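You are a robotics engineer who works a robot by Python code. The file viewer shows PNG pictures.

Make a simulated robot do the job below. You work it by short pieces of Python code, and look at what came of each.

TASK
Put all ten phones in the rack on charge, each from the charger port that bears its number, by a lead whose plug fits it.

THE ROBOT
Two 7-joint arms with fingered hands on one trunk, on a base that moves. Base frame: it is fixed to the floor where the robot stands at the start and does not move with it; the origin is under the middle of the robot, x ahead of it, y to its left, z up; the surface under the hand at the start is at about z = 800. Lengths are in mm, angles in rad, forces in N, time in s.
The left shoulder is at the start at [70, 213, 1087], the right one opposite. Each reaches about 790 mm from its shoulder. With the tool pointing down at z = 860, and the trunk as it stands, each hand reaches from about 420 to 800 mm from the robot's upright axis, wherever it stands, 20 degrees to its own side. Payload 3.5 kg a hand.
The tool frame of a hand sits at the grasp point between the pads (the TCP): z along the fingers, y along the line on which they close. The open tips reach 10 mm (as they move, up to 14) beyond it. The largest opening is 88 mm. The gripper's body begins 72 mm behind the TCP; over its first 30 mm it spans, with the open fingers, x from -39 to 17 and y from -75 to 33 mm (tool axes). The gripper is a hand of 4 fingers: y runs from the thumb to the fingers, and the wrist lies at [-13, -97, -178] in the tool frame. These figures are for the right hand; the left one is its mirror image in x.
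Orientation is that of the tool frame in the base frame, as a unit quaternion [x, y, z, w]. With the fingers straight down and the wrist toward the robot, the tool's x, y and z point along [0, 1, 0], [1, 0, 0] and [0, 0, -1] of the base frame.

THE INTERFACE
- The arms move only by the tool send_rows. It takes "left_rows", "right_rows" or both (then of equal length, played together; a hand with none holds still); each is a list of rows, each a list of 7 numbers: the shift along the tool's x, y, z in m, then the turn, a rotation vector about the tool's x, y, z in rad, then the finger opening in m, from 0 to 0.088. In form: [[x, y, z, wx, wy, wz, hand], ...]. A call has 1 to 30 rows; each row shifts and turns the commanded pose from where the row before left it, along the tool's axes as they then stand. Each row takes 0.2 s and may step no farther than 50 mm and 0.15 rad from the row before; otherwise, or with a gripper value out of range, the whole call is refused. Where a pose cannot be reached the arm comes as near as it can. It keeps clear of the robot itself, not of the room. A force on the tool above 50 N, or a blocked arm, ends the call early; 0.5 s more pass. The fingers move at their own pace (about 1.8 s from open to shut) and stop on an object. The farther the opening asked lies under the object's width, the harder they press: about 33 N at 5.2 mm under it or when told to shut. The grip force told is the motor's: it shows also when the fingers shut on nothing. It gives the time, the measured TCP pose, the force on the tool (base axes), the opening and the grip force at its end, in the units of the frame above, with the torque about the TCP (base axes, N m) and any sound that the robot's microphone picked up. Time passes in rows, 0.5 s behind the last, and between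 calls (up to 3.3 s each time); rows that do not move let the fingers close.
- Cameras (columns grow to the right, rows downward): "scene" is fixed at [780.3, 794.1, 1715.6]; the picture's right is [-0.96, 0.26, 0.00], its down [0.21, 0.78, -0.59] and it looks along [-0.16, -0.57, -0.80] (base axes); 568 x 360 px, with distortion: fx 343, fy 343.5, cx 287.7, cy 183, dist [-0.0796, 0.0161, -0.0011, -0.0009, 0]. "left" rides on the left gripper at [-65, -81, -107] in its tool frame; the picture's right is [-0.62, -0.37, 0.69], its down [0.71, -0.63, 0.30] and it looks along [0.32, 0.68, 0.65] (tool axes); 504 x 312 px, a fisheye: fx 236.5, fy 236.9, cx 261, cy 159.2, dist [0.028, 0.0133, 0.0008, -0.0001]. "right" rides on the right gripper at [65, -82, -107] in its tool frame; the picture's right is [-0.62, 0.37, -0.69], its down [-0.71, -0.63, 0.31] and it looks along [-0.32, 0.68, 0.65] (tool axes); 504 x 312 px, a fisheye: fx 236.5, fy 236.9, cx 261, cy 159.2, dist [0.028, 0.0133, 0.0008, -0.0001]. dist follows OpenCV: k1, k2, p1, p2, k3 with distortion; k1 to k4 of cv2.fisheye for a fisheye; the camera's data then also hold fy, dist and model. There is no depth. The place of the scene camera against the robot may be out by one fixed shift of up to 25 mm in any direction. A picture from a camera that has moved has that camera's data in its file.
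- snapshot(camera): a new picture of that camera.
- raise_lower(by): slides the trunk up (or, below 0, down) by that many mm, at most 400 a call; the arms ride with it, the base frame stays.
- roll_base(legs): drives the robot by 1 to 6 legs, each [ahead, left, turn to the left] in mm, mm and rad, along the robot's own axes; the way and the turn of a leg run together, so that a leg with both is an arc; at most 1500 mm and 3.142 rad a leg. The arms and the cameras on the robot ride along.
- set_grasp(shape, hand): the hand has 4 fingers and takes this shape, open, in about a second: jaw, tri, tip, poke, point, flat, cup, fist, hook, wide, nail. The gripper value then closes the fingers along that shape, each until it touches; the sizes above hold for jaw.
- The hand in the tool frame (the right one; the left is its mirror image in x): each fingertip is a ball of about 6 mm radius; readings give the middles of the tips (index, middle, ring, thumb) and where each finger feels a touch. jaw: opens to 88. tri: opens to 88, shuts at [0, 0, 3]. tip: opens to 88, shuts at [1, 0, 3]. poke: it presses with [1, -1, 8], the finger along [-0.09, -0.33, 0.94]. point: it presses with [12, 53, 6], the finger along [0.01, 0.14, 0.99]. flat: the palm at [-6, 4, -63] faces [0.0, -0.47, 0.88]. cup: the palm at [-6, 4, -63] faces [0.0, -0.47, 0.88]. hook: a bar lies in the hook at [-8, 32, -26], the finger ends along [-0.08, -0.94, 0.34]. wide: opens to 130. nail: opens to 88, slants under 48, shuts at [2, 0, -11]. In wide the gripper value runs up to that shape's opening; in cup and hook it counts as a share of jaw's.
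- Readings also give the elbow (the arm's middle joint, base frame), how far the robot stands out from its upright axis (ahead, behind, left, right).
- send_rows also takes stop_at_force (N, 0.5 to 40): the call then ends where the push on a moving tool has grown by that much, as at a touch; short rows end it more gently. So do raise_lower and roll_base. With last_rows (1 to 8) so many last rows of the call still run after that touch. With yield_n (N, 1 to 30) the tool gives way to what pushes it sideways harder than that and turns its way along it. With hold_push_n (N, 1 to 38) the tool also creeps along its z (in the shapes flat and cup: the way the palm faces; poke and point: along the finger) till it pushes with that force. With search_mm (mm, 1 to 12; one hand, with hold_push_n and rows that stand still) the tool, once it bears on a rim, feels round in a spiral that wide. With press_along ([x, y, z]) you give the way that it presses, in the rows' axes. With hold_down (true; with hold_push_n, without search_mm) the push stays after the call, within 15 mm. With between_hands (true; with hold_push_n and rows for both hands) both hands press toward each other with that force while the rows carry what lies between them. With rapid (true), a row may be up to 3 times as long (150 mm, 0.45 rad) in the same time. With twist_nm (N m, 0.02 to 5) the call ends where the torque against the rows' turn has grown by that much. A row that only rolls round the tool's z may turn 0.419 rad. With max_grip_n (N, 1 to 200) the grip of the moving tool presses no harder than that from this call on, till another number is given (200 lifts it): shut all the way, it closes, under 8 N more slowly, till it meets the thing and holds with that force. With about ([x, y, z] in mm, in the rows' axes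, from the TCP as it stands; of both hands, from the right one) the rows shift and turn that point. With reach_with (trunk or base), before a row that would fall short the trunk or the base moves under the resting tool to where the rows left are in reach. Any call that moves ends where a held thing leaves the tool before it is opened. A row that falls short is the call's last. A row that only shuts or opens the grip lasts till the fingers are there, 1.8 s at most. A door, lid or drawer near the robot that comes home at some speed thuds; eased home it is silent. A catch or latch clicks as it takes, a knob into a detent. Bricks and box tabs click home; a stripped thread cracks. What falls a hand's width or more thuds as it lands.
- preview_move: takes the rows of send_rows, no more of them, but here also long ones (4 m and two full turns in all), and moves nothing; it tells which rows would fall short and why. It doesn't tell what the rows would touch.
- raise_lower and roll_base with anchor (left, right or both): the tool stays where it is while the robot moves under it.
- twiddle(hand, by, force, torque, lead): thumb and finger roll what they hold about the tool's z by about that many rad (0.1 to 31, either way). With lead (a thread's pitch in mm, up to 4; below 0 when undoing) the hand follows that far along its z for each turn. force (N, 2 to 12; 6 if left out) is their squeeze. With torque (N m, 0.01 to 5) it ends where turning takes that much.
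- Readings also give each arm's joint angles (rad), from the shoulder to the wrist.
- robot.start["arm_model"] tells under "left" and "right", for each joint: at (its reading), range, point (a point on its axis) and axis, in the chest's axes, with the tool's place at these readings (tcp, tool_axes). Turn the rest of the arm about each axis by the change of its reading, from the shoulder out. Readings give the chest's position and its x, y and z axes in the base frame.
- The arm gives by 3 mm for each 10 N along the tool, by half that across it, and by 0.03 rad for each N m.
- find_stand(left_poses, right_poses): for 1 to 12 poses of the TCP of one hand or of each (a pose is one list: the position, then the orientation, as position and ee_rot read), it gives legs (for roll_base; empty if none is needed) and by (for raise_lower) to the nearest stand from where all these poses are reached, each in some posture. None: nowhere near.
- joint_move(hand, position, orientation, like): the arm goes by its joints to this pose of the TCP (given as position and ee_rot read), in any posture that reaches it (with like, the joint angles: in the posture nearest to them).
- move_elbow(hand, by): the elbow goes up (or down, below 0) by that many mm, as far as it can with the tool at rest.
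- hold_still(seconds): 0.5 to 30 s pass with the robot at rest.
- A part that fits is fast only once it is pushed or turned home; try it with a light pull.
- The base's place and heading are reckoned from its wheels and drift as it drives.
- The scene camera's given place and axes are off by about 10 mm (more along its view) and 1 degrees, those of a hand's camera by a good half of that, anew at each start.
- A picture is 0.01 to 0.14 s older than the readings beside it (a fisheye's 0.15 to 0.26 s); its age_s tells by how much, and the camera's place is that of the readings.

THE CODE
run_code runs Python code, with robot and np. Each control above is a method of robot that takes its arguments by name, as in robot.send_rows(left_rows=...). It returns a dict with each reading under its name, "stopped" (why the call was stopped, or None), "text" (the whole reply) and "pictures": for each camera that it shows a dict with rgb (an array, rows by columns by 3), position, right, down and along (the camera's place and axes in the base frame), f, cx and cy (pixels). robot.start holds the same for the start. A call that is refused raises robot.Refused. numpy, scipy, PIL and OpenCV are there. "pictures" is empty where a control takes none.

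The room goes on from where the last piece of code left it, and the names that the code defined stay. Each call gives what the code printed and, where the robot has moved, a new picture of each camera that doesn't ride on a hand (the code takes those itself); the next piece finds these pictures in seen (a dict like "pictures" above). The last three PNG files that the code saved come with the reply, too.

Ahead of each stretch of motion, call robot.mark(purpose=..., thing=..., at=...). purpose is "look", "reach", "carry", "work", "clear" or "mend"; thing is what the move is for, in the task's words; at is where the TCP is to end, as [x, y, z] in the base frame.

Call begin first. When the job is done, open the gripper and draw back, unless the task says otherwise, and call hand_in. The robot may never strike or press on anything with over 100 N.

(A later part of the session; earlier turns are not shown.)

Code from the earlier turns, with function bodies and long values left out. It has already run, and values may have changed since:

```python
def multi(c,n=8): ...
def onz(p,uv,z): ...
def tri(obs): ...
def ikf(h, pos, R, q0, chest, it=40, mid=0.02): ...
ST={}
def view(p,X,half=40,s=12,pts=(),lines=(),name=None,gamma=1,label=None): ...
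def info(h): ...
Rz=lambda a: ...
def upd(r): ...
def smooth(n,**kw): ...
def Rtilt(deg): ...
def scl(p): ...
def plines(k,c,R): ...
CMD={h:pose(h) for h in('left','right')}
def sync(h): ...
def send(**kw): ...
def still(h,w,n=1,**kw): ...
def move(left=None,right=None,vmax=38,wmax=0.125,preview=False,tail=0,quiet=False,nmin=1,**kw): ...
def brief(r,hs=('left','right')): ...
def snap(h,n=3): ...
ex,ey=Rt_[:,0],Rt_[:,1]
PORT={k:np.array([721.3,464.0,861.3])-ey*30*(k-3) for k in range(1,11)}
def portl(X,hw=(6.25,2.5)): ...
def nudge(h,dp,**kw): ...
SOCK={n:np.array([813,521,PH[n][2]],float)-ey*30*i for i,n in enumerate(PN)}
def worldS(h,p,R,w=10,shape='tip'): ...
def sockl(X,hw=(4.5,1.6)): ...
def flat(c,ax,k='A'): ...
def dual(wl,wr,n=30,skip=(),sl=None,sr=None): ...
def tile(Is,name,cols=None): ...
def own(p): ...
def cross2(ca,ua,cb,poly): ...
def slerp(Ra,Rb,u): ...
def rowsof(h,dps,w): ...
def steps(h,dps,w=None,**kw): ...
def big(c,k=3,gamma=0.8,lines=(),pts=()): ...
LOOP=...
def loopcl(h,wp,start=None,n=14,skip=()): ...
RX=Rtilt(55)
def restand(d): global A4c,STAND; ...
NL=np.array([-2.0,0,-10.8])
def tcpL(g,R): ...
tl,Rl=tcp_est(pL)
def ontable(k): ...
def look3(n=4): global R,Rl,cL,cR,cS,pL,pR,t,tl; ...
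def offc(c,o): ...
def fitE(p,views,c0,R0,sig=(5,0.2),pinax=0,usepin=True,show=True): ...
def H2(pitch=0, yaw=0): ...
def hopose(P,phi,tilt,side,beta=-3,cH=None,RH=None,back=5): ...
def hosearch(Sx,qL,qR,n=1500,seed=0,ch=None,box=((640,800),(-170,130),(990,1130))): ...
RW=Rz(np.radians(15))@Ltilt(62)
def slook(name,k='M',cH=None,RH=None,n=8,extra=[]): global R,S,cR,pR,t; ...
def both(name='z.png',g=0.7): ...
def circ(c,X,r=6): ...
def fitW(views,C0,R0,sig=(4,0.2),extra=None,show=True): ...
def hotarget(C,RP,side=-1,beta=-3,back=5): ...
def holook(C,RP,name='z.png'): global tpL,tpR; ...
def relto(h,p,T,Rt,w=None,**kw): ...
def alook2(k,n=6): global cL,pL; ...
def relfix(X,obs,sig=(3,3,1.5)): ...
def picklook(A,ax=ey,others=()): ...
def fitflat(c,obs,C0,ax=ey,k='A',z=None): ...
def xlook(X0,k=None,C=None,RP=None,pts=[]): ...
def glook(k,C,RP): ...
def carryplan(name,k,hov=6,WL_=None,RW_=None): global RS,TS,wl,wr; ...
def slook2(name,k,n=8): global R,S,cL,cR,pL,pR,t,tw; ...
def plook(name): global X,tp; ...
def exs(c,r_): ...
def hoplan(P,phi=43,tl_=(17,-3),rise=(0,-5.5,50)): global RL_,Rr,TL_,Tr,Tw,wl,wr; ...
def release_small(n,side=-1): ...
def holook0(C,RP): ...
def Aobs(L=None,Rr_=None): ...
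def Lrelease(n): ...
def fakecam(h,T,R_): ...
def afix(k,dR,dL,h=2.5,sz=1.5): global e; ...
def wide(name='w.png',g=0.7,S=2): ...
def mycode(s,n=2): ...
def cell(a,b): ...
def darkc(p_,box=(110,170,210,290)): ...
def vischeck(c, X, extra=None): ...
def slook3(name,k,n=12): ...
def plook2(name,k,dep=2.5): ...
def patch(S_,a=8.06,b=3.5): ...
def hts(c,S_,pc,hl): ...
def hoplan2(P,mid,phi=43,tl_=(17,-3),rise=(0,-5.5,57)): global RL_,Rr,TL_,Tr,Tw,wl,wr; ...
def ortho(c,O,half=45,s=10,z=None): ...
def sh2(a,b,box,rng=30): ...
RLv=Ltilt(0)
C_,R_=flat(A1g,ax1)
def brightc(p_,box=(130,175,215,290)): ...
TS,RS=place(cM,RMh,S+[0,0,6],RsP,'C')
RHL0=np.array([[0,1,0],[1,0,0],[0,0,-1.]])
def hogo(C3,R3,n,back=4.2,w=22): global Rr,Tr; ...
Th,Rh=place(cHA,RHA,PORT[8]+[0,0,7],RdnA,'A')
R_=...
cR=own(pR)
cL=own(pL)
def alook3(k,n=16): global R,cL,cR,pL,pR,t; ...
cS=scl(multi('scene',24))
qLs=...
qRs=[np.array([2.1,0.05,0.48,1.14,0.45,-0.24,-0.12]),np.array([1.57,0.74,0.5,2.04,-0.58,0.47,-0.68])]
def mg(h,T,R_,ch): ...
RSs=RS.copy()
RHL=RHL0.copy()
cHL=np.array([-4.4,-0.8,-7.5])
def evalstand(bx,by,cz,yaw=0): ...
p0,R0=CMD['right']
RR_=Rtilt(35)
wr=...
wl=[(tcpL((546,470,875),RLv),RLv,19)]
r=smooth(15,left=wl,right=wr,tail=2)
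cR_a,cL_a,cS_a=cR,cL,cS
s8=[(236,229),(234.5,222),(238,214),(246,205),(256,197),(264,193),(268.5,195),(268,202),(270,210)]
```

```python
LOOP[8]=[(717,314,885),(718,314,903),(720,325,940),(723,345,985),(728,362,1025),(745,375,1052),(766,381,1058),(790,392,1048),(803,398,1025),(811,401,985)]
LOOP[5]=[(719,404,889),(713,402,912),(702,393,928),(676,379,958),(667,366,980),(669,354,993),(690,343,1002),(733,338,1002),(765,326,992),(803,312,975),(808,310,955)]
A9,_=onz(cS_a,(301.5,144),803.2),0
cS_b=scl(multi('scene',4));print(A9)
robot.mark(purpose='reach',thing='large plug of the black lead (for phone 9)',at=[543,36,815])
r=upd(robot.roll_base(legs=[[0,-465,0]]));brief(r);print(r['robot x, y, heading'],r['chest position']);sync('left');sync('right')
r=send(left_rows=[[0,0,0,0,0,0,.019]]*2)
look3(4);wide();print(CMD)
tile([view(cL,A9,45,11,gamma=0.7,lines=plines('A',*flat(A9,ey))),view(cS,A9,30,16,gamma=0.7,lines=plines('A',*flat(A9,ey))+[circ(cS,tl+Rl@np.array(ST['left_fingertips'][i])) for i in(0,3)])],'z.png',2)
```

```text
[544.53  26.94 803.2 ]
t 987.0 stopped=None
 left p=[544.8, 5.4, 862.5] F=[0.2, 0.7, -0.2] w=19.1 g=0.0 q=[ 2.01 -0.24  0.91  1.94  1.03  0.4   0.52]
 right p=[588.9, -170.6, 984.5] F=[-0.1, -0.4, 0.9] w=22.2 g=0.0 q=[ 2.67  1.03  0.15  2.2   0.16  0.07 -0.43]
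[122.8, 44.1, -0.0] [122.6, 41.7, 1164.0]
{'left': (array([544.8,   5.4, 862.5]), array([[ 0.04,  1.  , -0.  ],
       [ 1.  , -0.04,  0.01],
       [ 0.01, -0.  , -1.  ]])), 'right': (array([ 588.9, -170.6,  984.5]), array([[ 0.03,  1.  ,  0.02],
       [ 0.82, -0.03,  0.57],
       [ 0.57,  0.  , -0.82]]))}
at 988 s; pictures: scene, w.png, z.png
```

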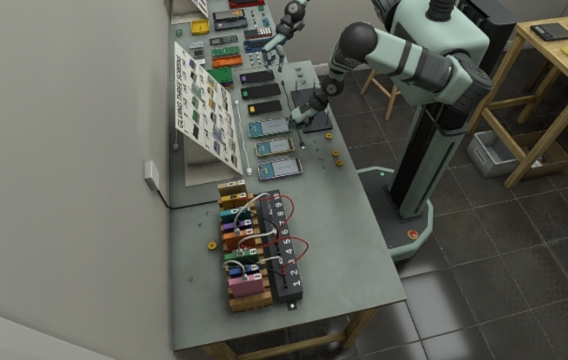

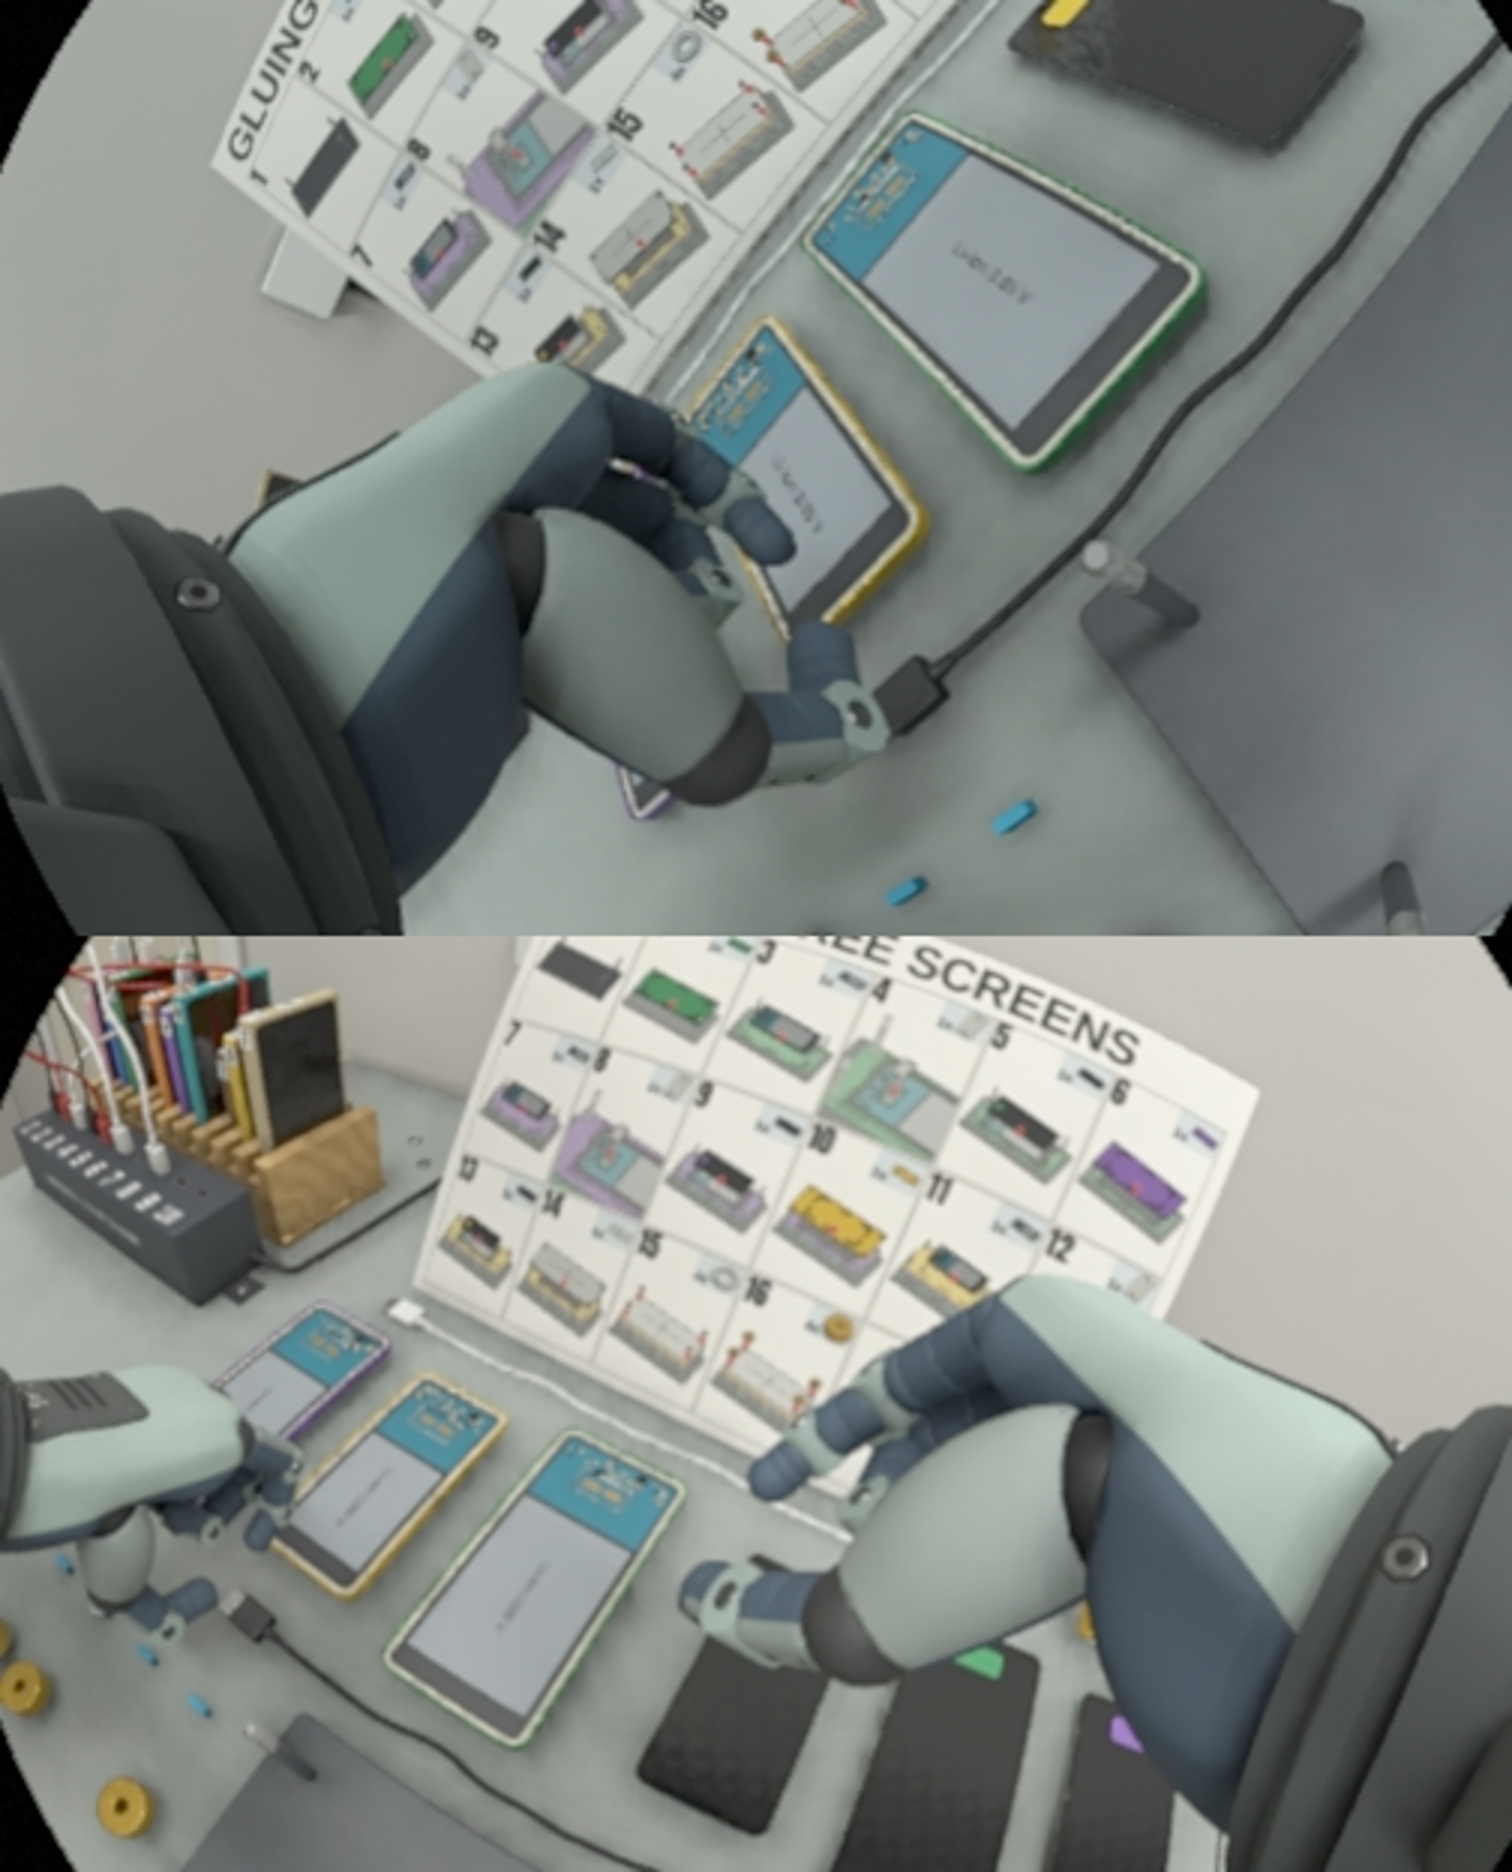

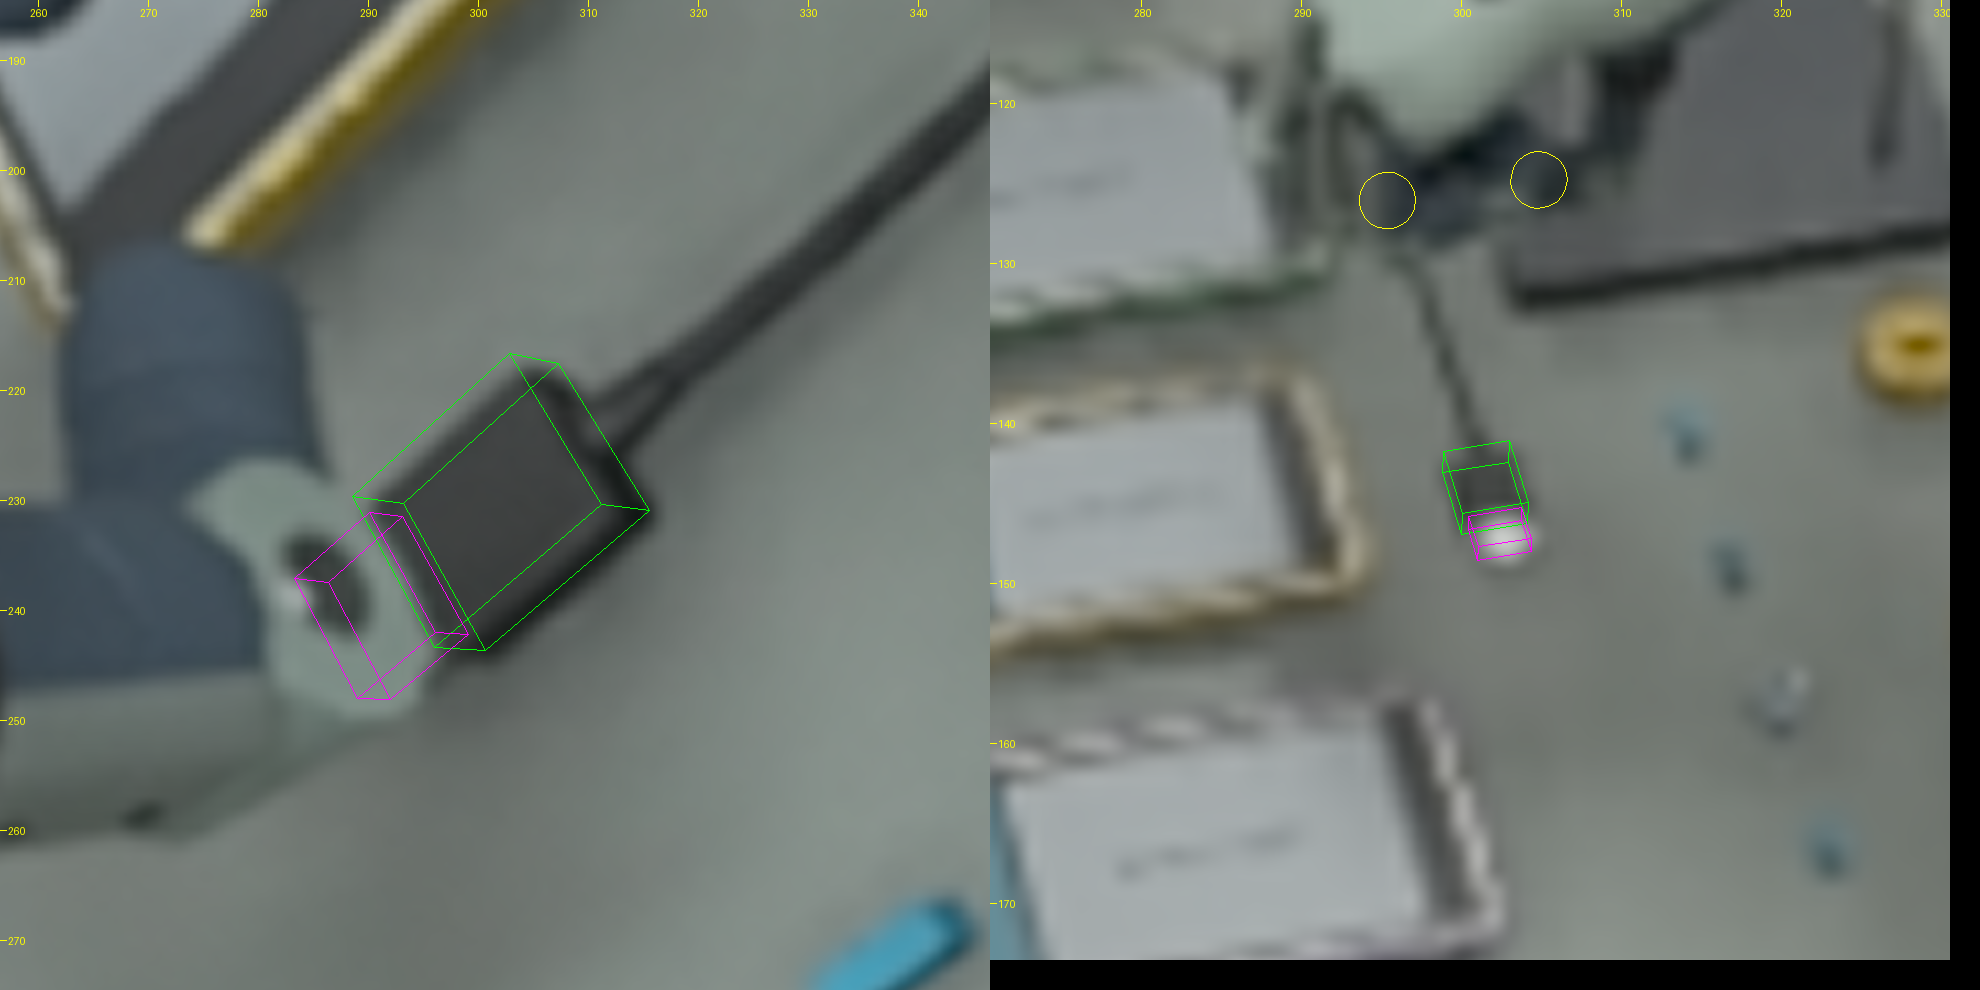

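```python
ax_,ay_,az_=7.3,9.1,3.3
A9f,ax9=fitflat(cL,Aobs({'+b+':(304.7,218),'-b+':(312,231),'-b-':(316.3,231.5),'+f+':(290.8,230.3),'-f-':(301,245)}),A9)
for u,uR in [((307,173),(114,220)),((343,156),(171,270))]:
    print(tri([(cL,u),(cR,uR)]))
print('phone edge',[onz(cL,u,809).round(1) for u in [(275,207),(290,190),(304,176)]],[onz(cL,u,800).round(1) for u in [(281,207),(296,192),(308,180)]])
print('post',tri([(cL,(366,186)),(cR,(84,264))]),onz(cL,(395,205),808),onz(cL,(465,290),808))
T_=tcpL(np.r_[(A9f+3.2*ey-1.5*ex)[:2],806],RLv);S_=worldS('left',T_,RLv,19,'nail')
for zt in(806,810,814): 
    k=S_[:,2]-S_[:,3]<zt;h=np.clip(S_[k,2]-zt,0,None);print(zt,(S_[k,0]+np.sqrt(S_[k,3]**2-h**2)).max().round(1),(S_[k,0]-np.sqrt(S_[k,3]**2-h**2)).min().round(1))
print(S_[S_[:,2]<835].round())
```

```text
C [543.1  26.4 803.2] yaw -0.7 res [-0.4 -0.2  0.3  0.4  0.1  0.4 -0.7  0.1  0.6 -0.8]
(array([574.52, -11.45, 814.98]), [array([-0.7,  0.1]), array([0.2, 0.4])])
(array([578.51, -69.92, 760.35]), [array([ 28.2, -14. ]), array([-14.7, -16.4])])
phone edge [array([579. ,  34.8, 809. ]), array([579.6,  12.3, 809. ]), array([578.6,  -6.4, 809. ])] [array([580.2,  34. , 800. ]), array([579.4,  12.1, 800. ]), array([578.6,  -4.4, 800. ])]
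post (array([503.33, -45.8 , 870.78]), [array([-0.9, -0.1]), array([0.1, 0.4])]) [503.5  -45.71 808.  ] [430.41 -44.06 808.  ]
806 573.0 511.1
810 573.2 510.3
814 575.4 508.0
[[571.  24. 832.   7.]
 [571.  23. 825.   7.]
 [571.  23. 825.   7.]
 [569.  25. 816.   7.]
 [567.  27. 807.   6.]
 [567.  27. 807.   6.]
 [562.  28. 800.   6.]
 [557.  30. 792.   6.]
 [558.  39. 832.   7.]
 [555.  39. 825.   6.]
 [555.  39. 825.   6.]
 [548.  39. 830.   6.]
 [559.  53. 832.   7.]
 [556.  53. 825.   6.]
 [556.  53. 825.   6.]
 [548.  53. 830.   6.]
 [526.  32. 792.   6.]
 [522.  32. 801.   6.]
 [517.  32. 809.   7.]
 [517.  32. 809.   7.]
 [515.  31. 817.   8.]
 [513.  31. 825.   8.]
 [510.  31. 833.   9.]
 [510.  31. 833.  11.]]
at 988 s; pictures: none, as the robot has not moved
```

```python
A=A9f.copy();Rn=Rz(np.radians(-1))@RLv
HV=tcpL(np.r_[(A+3.2*ey-0.8*ex)[:2],824],Rn)
r=move(left=[(HV+[0,-4,20],Rn,19),(HV,Rn,19)],nmin=6,tail=3)
look3();picklook(A)
```

```text
t 989.4 stopped=None
 left p=[541.8, 31.6, 813.2] F=[0.06, 0.34, 0.34] w=19.1 g=0.1 q=[ 1.87 -0.21  0.81  1.92  0.99  0.57  0.48]
  err left [-0.8 -0.   0. ] [-0.  -0.2 -0.2]
tips [array([558.1,  27. , 822.4]), array([525.6,  31.1, 823.4])]
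at 989 s; pictures: scene, z.png
```

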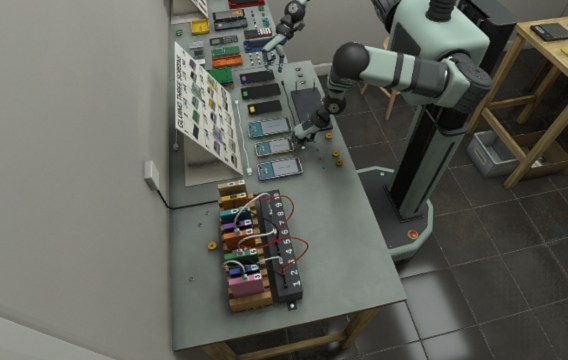

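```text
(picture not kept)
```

```python
def pickgo(Ag,axg,n,dz=14,ahead=3.2,side=-0.4):
    global C_,R_
    m=tl+Rl@np.array([-1.5,-0.5,-10.6]);C_,R_=flat(Ag,axg);print('pinch in plug',(R_.T@(m-C_)).round(1))
    pl0,Rl0=CMD['left'];yaw=np.arctan2(-axg[0],axg[1])-np.arctan2(Rl[1,1],Rl[0,1]);print('yaw',np.degrees(yaw).round(1))
    Rn=Rz(np.clip(yaw,-.1,.1)*0.7)@Rl0;g=C_+R_[:,1]*ahead+R_[:,0]*side;d=np.r_[(g-m)[:2],0];print(d)
    pin=pl0+Rl0@NL+d
    robot.mark(purpose='reach',thing='large plug of the lead for phone %d'%n,at=[round(g[0]),round(g[1]),796])
    r=move(left=[(tcpL(pin+[0,0,-dz*.4],Rn),Rn,19),(tcpL(pin+[0,0,-dz],Rn),Rn,19)],nmin=3,quiet=True)
    r=nudge('left',[0,0,-9],stop_at_force=2.5);info('left');print(r['left_position'],r['stopped'])
    look3();picklook(Ag,axg)
A9g,ax9=fitflat(cL,Aobs({'+b+':(285.3,183.7),'-b+':(295.8,199.3),'-b-':(301.7,201),'+f+':(268,201),'-f-':(284,218.3)}),A)
pickgo(A9g,ax9,9,dz=12)
```

```text
C [542.1  27.3 803.2] yaw -0.1 res [ 0.3 -0.2 -0.2 -0.2 -0.2 -0.1  0.6  0.3 -0.5  0.3]
pinch in plug [-0.6  2.2 19.8]
yaw 1.1
[0.26 0.99 0.  ]
t 991.5 stopped=stopped in row 1 (left hand): the force on the tool changed by as much as was asked; the commanded pose now lies on the row's line, as far along as the tool got
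 left p=[540.9, 33.7, 796.1] F=[-2.4, 0.3, 1.2] w=18.7 g=0.0 q=[ 1.82 -0.23  0.78  1.89  0.98  0.59  0.49]
   touch [[-0.6, 33.8, -13.1], None, None, None]
  err left [-1.9  1.1  3.9] [ 0.1 -0.1 -0.1]
  tips [[-1.7, 15.1, -10.2], [-0.9, -16.5, -11.0]] mid [540.1  32.4 806.7] touch [[-0.6, 33.8, -13.1], None, None, None]
[540.9, 33.7, 796.1] stopped in row 1 (left hand): the force on the tool changed by as much as was asked; the commanded pose now lies on the row's line, as far along as the tool got
tips [array([556.3,  31.4, 806.3]), array([524.7,  33.6, 807.1])]
at 992 s; pictures: scene, z.png
```

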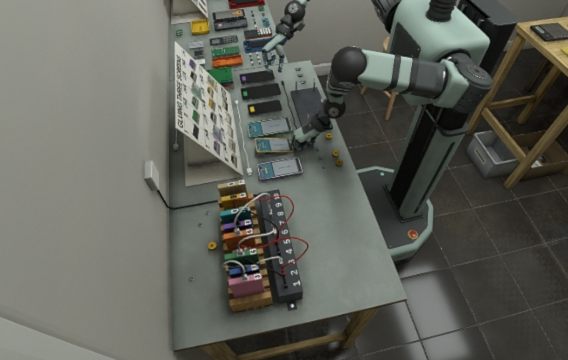

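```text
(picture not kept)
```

```python
robot.mark(purpose='mend',thing='opened yellow phone, tipped by my knuckle',at=[540,33,796])
r=send(left_rows=rowsof('left',[[-0.3,0,0.2],[-0.3,0,0.2],[-0.3,0,0]],19)+rowsof('left',[[0,0,0]]*3,15.5),max_grip_n=4);brief(r,['left']);info('left');print(r.get('heard'))
look3();picklook(A9g,ax9)
```

```text
t 993.5 stopped=None
 left p=[540.7, 33.0, 795.7] F=[-0.18, -0.11, 0.55] w=15.4 g=2.6 q=[ 1.82 -0.23  0.78  1.9   0.98  0.59  0.49]
   touch [[-2.0, 8.9, -11.1], None, None, [-1.9, -7.3, -11.5]]
  tips [[-1.8, 13.3, -10.9], [-1.7, -12.3, -12.2]] mid [541.1  31.2 807.2] touch [[-2.0, 8.9, -11.1], None, None, [-1.9, -7.3, -11.5]]
None
tips [array([553.7,  31. , 806.3]), array([528.1,  32.2, 807.6])]
at 993 s; pictures: scene, z.png
```

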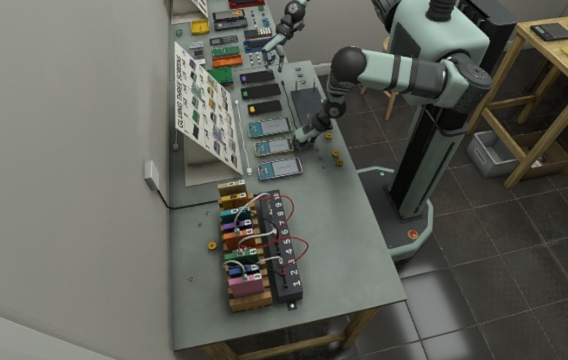

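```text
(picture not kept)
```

```python
robot.mark(purpose='reach',thing='large plug of the lead for phone 9',at=[541,33,794])
r=still('left',0,5,hold_push_n=3,max_grip_n=6);brief(r,['left']);info('left')
if r['left_width']>8:
    robot.mark(purpose='carry',thing='lead for phone 9',at=[540,31,818])
    r=steps('left',[[-0.5,0,4],[-0.5,0,8],[-0.5,-1,8],[0,0,0],[0,0,0]],0,max_grip_n=7)
look3();tile([view(cL,(262,195),40,12,gamma=0.55,lines=plines('A',tl+Rl@cHL,Rl@RHL)),big(cR,2)],'z.png',2)
```

```text
t 995.2 stopped=None
 left p=[540.8, 33.3, 795.3] F=[-1.16, 0.13, 3.1] w=13.6 g=5.9 q=[ 1.82 -0.23  0.77  1.89  0.98  0.59  0.49]
   touch [[-1.4, 9.4, -9.1], None, None, [-1.8, -7.2, -11.1]]
  tips [[-3.1, 12.7, -11.0], [-1.9, -12.1, -12.4]] mid [541.   30.8 807. ] touch [[-1.4, 9.4, -9.1], None, None, [-1.8, -7.2, -11.1]]
t 996.3 stopped=None
 left p=[540.2, 32.7, 814.4] F=[-0.1, -0.09, 0.14] w=13.4 g=7.2 q=[ 1.88 -0.22  0.81  1.93  1.    0.56  0.51]
   touch [[-0.8, 8.1, -10.2], None, None, [-1.9, -7.0, -11.1]]
  tips [[-2.7, 11.5, -10.7], [-1.9, -12.1, -12.4]] mid [539.8  30.4 826. ] touch [[-0.8, 8.1, -10.2], None, None, [-1.9, -7.0, -11.1]]
at 996 s; pictures: scene, z.png
```

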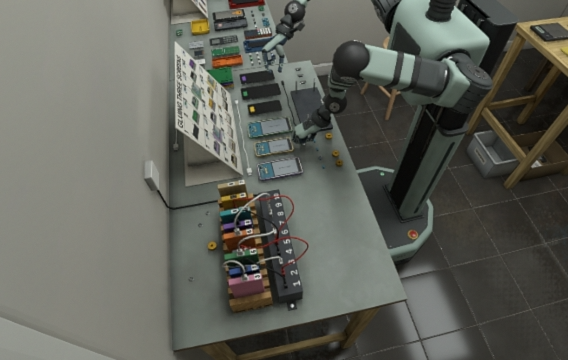

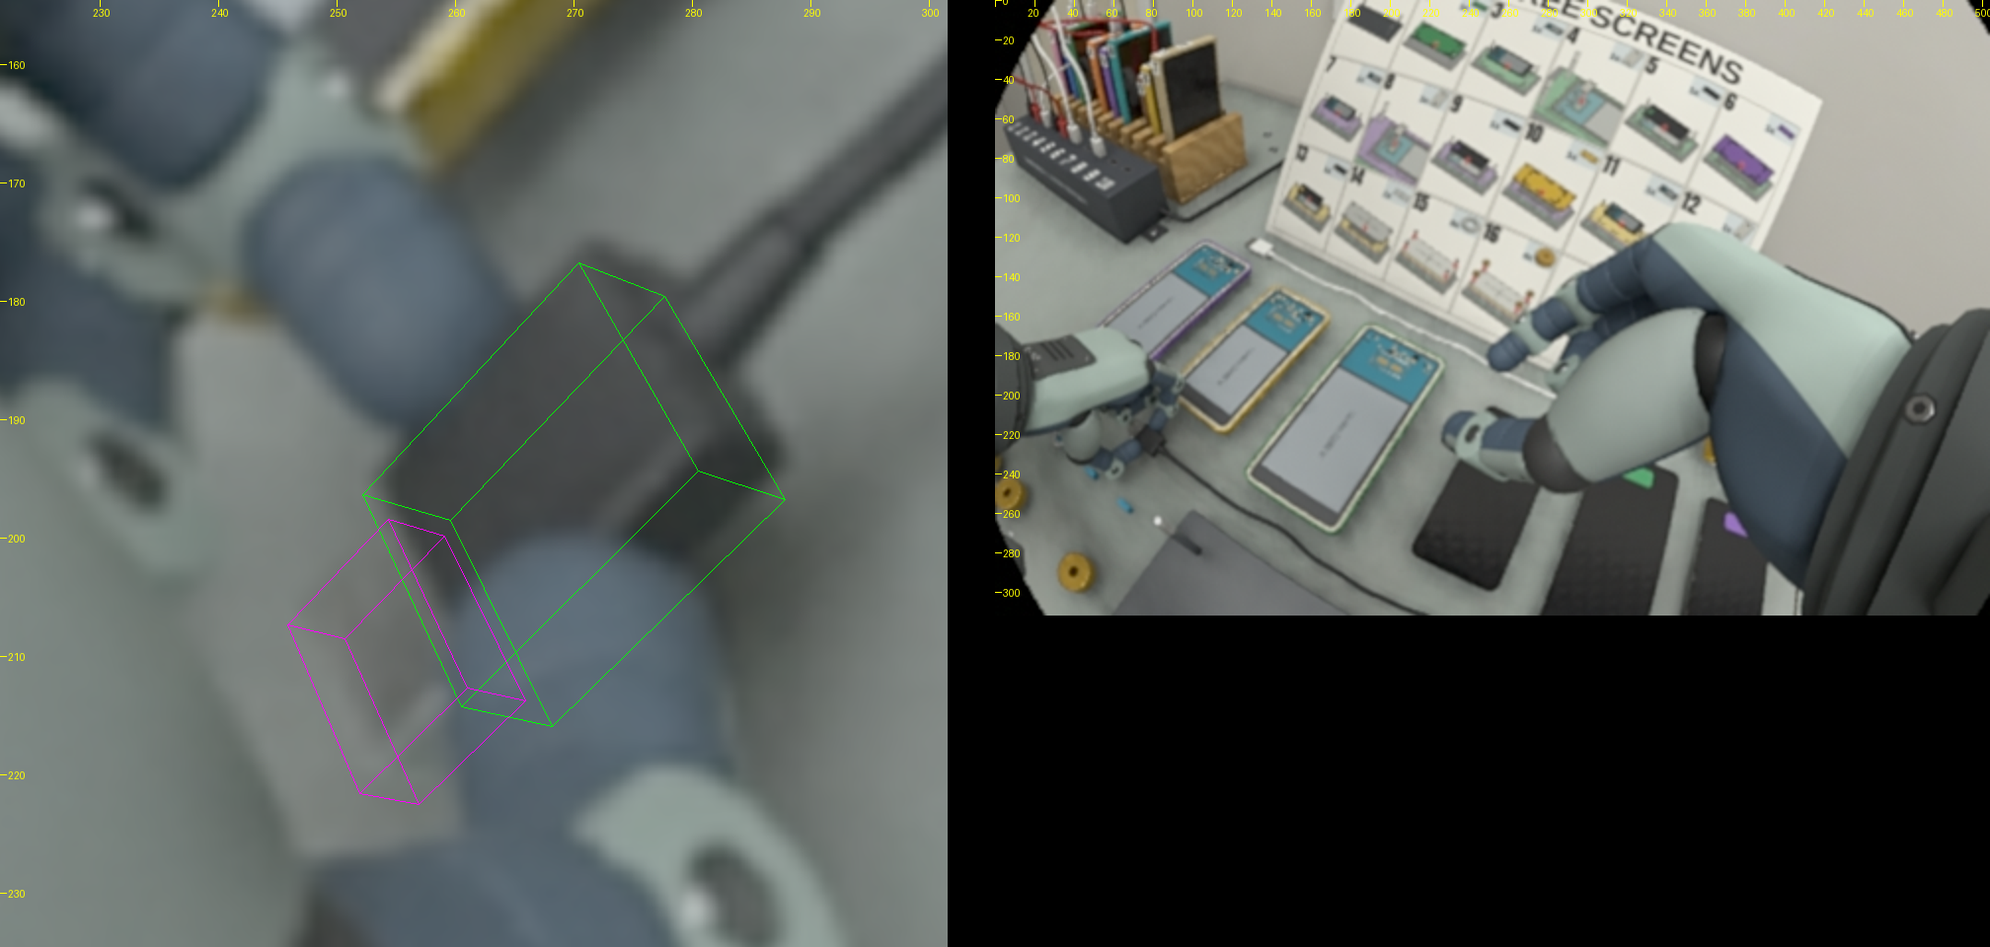

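```python
cHL=np.array([-5.8,0.3,-8.5])
p0,R0=CMD['right'];pl0,Rl0=CMD['left']
wl=[(tcpL([542,28,900],RLv),RLv,0),(tcpL([545,25,1020],RLv),RLv,0),(tcpL([548,28,1120],RLv),RLv,0),(tcpL([552,38,1178],RLv),RLv,0)]
wr=[(np.array([575,-190,975.]),Rtilt(45),20),(np.array([555,-160,935.]),RX,20)]
dual(wl,wr,skip=('board','board2'))
tx=move(left=wl,right=wr,preview=True,nmin=24)
```

```text
mutual 144 at 12; dist [269. 249. 233. 222. 218. 220. 221. 232. 250. 276. 306.]
  left clear 6.3 ('table', 0.0) ikerr 0.0 margin 0.19 [ 2.63  0.16  1.28  1.85  1.22 -0.32  0.1 ]
  right clear 127.3 ('table', 1.0) ikerr 0.0 margin 0.21 [ 2.39  1.33  0.11  2.16 -0.15 -0.05 -0.64]
24 every row is in reach
left fingertips at the last pose, as now bent (base frame): [[564.0, 38.0, 1178.0], [550.0, 48.0, 1216.0], [549.0, 62.0, 1222.0], [540.0, 39.0, 1179.0]]
right fingertips at the last pose, as now bent (base frame): [[570.0, -156.0, 933.0], [550.0, -195.0, 953.0], [546.0, -208.0, 945.0], [537.0, -156.0, 934.0]]
at 996 s; pictures: scene
```

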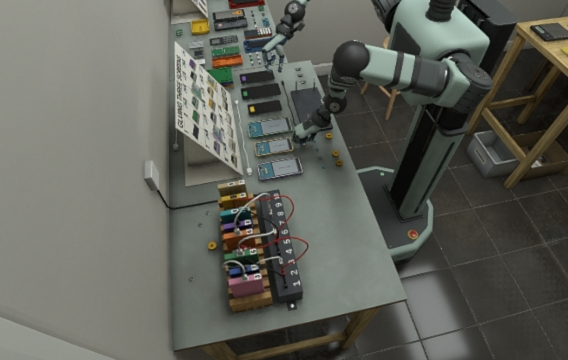

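```python
cRb=own(snap('right',12));cSb=scl(multi('scene',12))
robot.mark(purpose='carry',thing='black lead (for phone 9), by its large plug',at=[552,40,1167])
r=smooth(26,left=wl,right=wr,tail=1);info('left');print(r.get('heard'))
look3(1);wide()
```

```text
t 1002.3 stopped=None
 left p=[551.8, 40.6, 1166.8] F=[0.1, -0.9, 0.0] w=12.7 g=7.3 q=[ 2.64  0.15  1.28  1.86  1.22 -0.34  0.11]
   touch [[-0.6, 7.1, -8.2], None, None, [-1.2, -7.2, -10.1]]
 right p=[555.8, -157.6, 933.8] F=[0.2, -0.9, 0.8] w=22.2 g=0.0 q=[ 2.41  1.34  0.1   2.17 -0.14 -0.04 -0.64]
  err left [-0.3  0.6 -0.4] [ 0.3 -0.   0.1]
  err right [ 0.8  2.4 -1.2] [-0.3  0.1  0.1]
  tips [[-2.7, 11.5, -10.7], [-0.8, -11.6, -11.0]] mid [ 551.7   38.8 1177.6] touch [[-0.6, 7.1, -8.2], None, None, [-1.2, -7.2, -10.1]]
None
at 1004 s; pictures: scene, w.png
```

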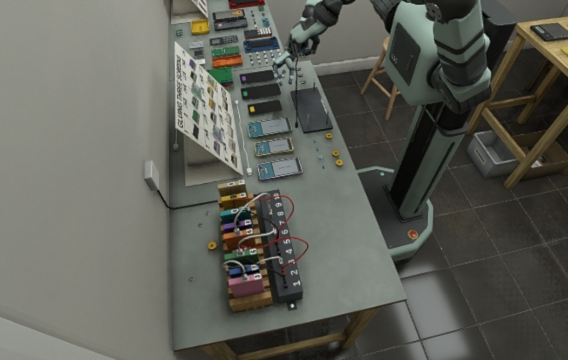

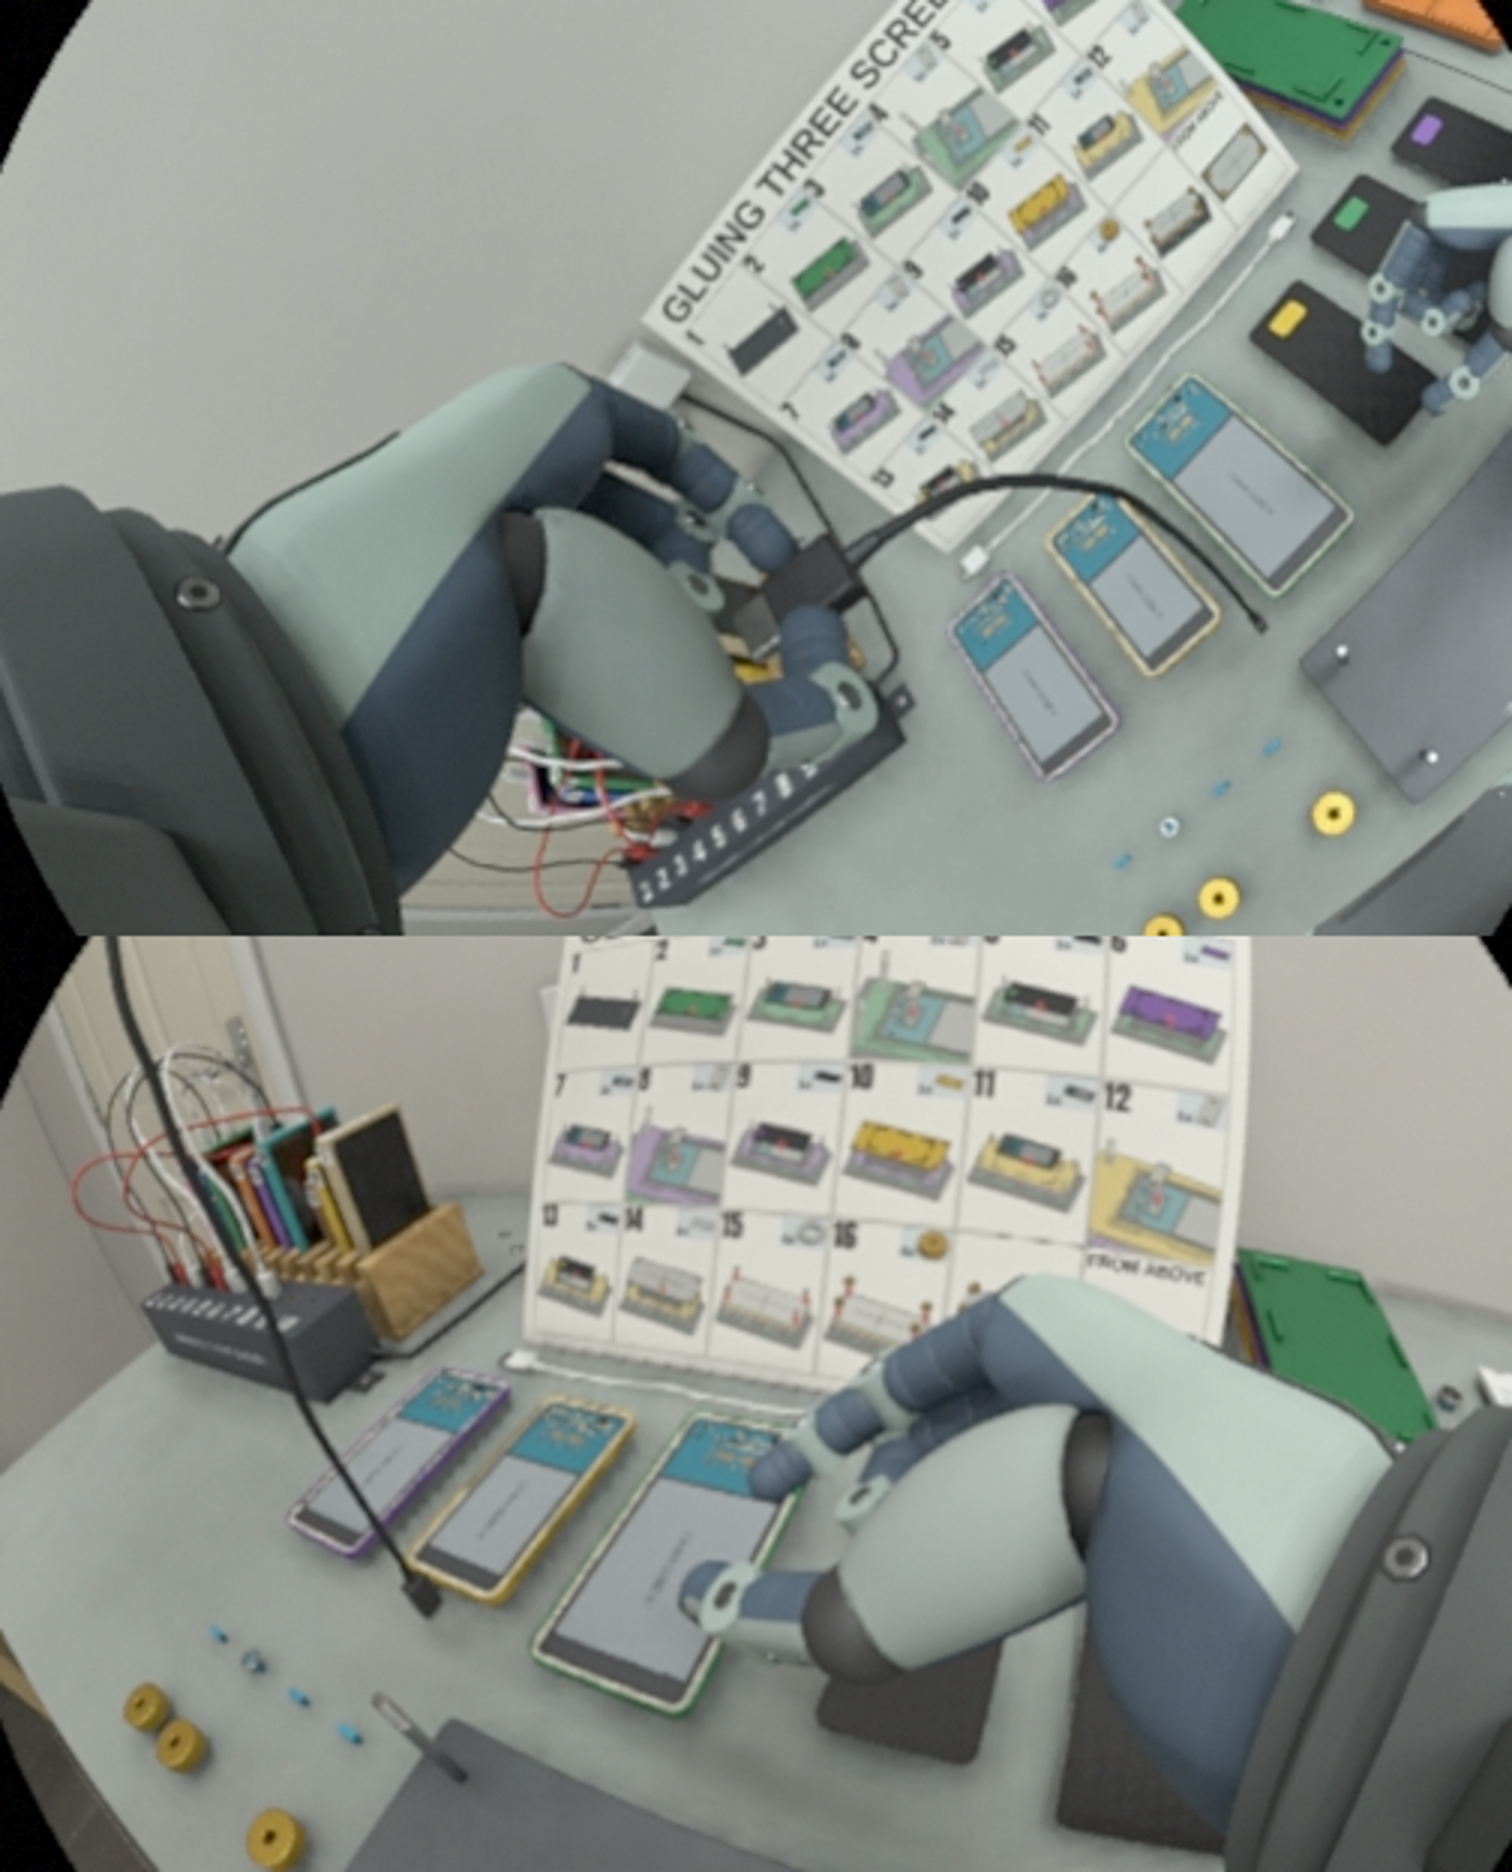

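```python
cLc=own(snap('left',8));cRc=own(snap('right',8))
robot.mark(purpose='carry',thing='black lead to phone 9',at=[552,405,1167])
r=upd(robot.roll_base(legs=[[0,365,0]]));brief(r);print(r['robot x, y, heading'],r['chest position'],r.get('heard'));sync('left');sync('right')
out=[]
for i in range(16):
    p_=snap('right',1);out.append(darkc(p_,(95,170,215,290)))
print([tuple(map(int,o)) for o in out])
look3(3);info('left')
X0=np.array([552,335,850.])
ls=[portl(PORT[k]) for k in(7,9,10)]+[sockl(SOCK[n]) for n in('teal','yellow','tan')]
tile([view(cR,(265,100),80,6,gamma=0.7,lines=ls),view(cL,PORT[9]+[40,0,40],60,8,gamma=0.7,lines=ls),view(cR,X0,40,12,gamma=0.8),view(cS,X0,30,16,gamma=0.8)],'z.png',2)
```

```text
t 1006.9 stopped=None
 left p=[550.7, 398.2, 1166.0] F=[-0.3, 0.0, -0.3] w=12.7 g=7.1 q=[ 2.64  0.15  1.28  1.86  1.22 -0.33  0.11]
   touch [[-0.7, 9.3, -8.8], None, None, [-0.4, -6.7, -9.7]]
 right p=[554.2, 199.3, 935.4] F=[-1.3, -0.1, -0.7] w=22.2 g=0.1 q=[ 2.41  1.34  0.1   2.17 -0.14 -0.04 -0.64]
[120.2, 410.5, -0.006] [122.1, 405.1, 1163.5] None
[(149, 226), (150, 226), (195, 170), (195, 170), (196, 170), (196, 170), (195, 170), (150, 226), (196, 170), (195, 170), (196, 170), (195, 170), (150, 227), (195, 170), (196, 170), (195, 170)]
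  tips [[-2.2, 13.0, -10.7], [-1.7, -11.9, -12.1]] mid [ 551.2  396.2 1177.4] touch [[-0.7, 9.3, -8.8], None, None, [-0.4, -6.7, -9.7]]
at 1008 s; pictures: scene, z.png
```

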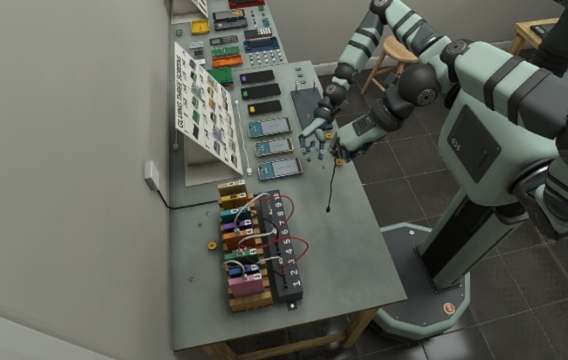

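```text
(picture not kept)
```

```python
d=relfix(SOCK['yellow'],[(cR,(0.4,0.5),0.4),(cL,(0.9,0.4),0.4)],sig=(3,3,0.5));restand(d)
cS=scl(multi('scene',6))
X,e=tri([(cR,(148.3,224.7)),(cS,(327.5,209.6))]);print(X,e)
pl0,Rl0=CMD['left'];P0=pl0+Rl0@NL;print(P0)
zt=P0[2]-(X[2]-815.5)  # left height at which the tip touches
wl=[(tcpL([553,P0[1]+2,zt+8],RLv),RLv,0),(tcpL([553,P0[1]-3,zt-2.5],RLv),RLv,0),(tcpL([553,P0[1]-29,zt-7.5],RLv),RLv,0),(tcpL([553,P0[1]-72,zt-22.5],RLv),RLv,0)]
wr=[(np.array([X[0],X[1]-72,852.]),RX,20)]
print([w[0].round() for w in wl]);dual(wl,wr)
```

```text
fix [-1.8 -0.9 -0.2] sd [1.  0.5 0.4] res [-0.6 -0.1 -0.1 -0.8]
4 [0.62 0.8  0.  ]
[548.32 331.9  849.72] [array([ 0.7, -0.5]), array([0.3, 0. ])]
[ 550.62  396.17 1176.79]
[array([ 553.,  400., 1140.]), array([ 553.,  395., 1129.]), array([ 553.,  369., 1124.]), array([ 553.,  326., 1109.])]
mutual 174 at 30; dist [305. 299. 294. 287. 280. 276. 273. 269. 267. 266. 266.]
  left clear 243.4 ('teal', 1.0) ikerr 0.0 margin 0.25 [ 2.52 -0.09  1.27  1.75  1.17 -0.24  0.25]
  right clear 44.3 ('table', 1.0) ikerr 0.0 margin 0.35 [ 1.71  1.01  0.39  2.07 -0.58  0.17 -0.71]
at 1008 s; pictures: none, as the robot has not moved
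```

```python
robot.mark(purpose='reach',thing='small plug of the black lead (for phone 9)',at=[549,316,817])
r=smooth(15,left=wl,right=wr,tail=3);info('left')
look3(6); X0=np.array([549,322,812.]); xlook(X0)
```

```text
t 1011.5 stopped=None
 left p=[554.5, 326.4, 1109.8] F=[0.21, -0.08, -0.32] w=12.7 g=6.6 q=[ 2.54 -0.1   1.26  1.75  1.16 -0.25  0.25]
   touch [[-1.6, 9.5, -8.6], None, None, [-0.9, -6.7, -10.1]]
 right p=[547.3, 259.3, 853.6] F=[-0.21, -0.37, 0.15] w=22.2 g=0.0 q=[ 1.72  1.01  0.38  2.08 -0.58  0.18 -0.72]
  err left [1.4 0.2 0.5] [ 0.2 -0.  -0.1]
  err right [-1.  -0.6  1.6] [-0.2  0.2 -0.1]
  tips [[-2.2, 13.0, -10.7], [-1.7, -11.9, -12.1]] mid [ 555.   324.4 1121.2] touch [[-1.6, 9.5, -8.6], None, None, [-0.9, -6.7, -10.1]]
at 1012 s; pictures: scene, z.png
```

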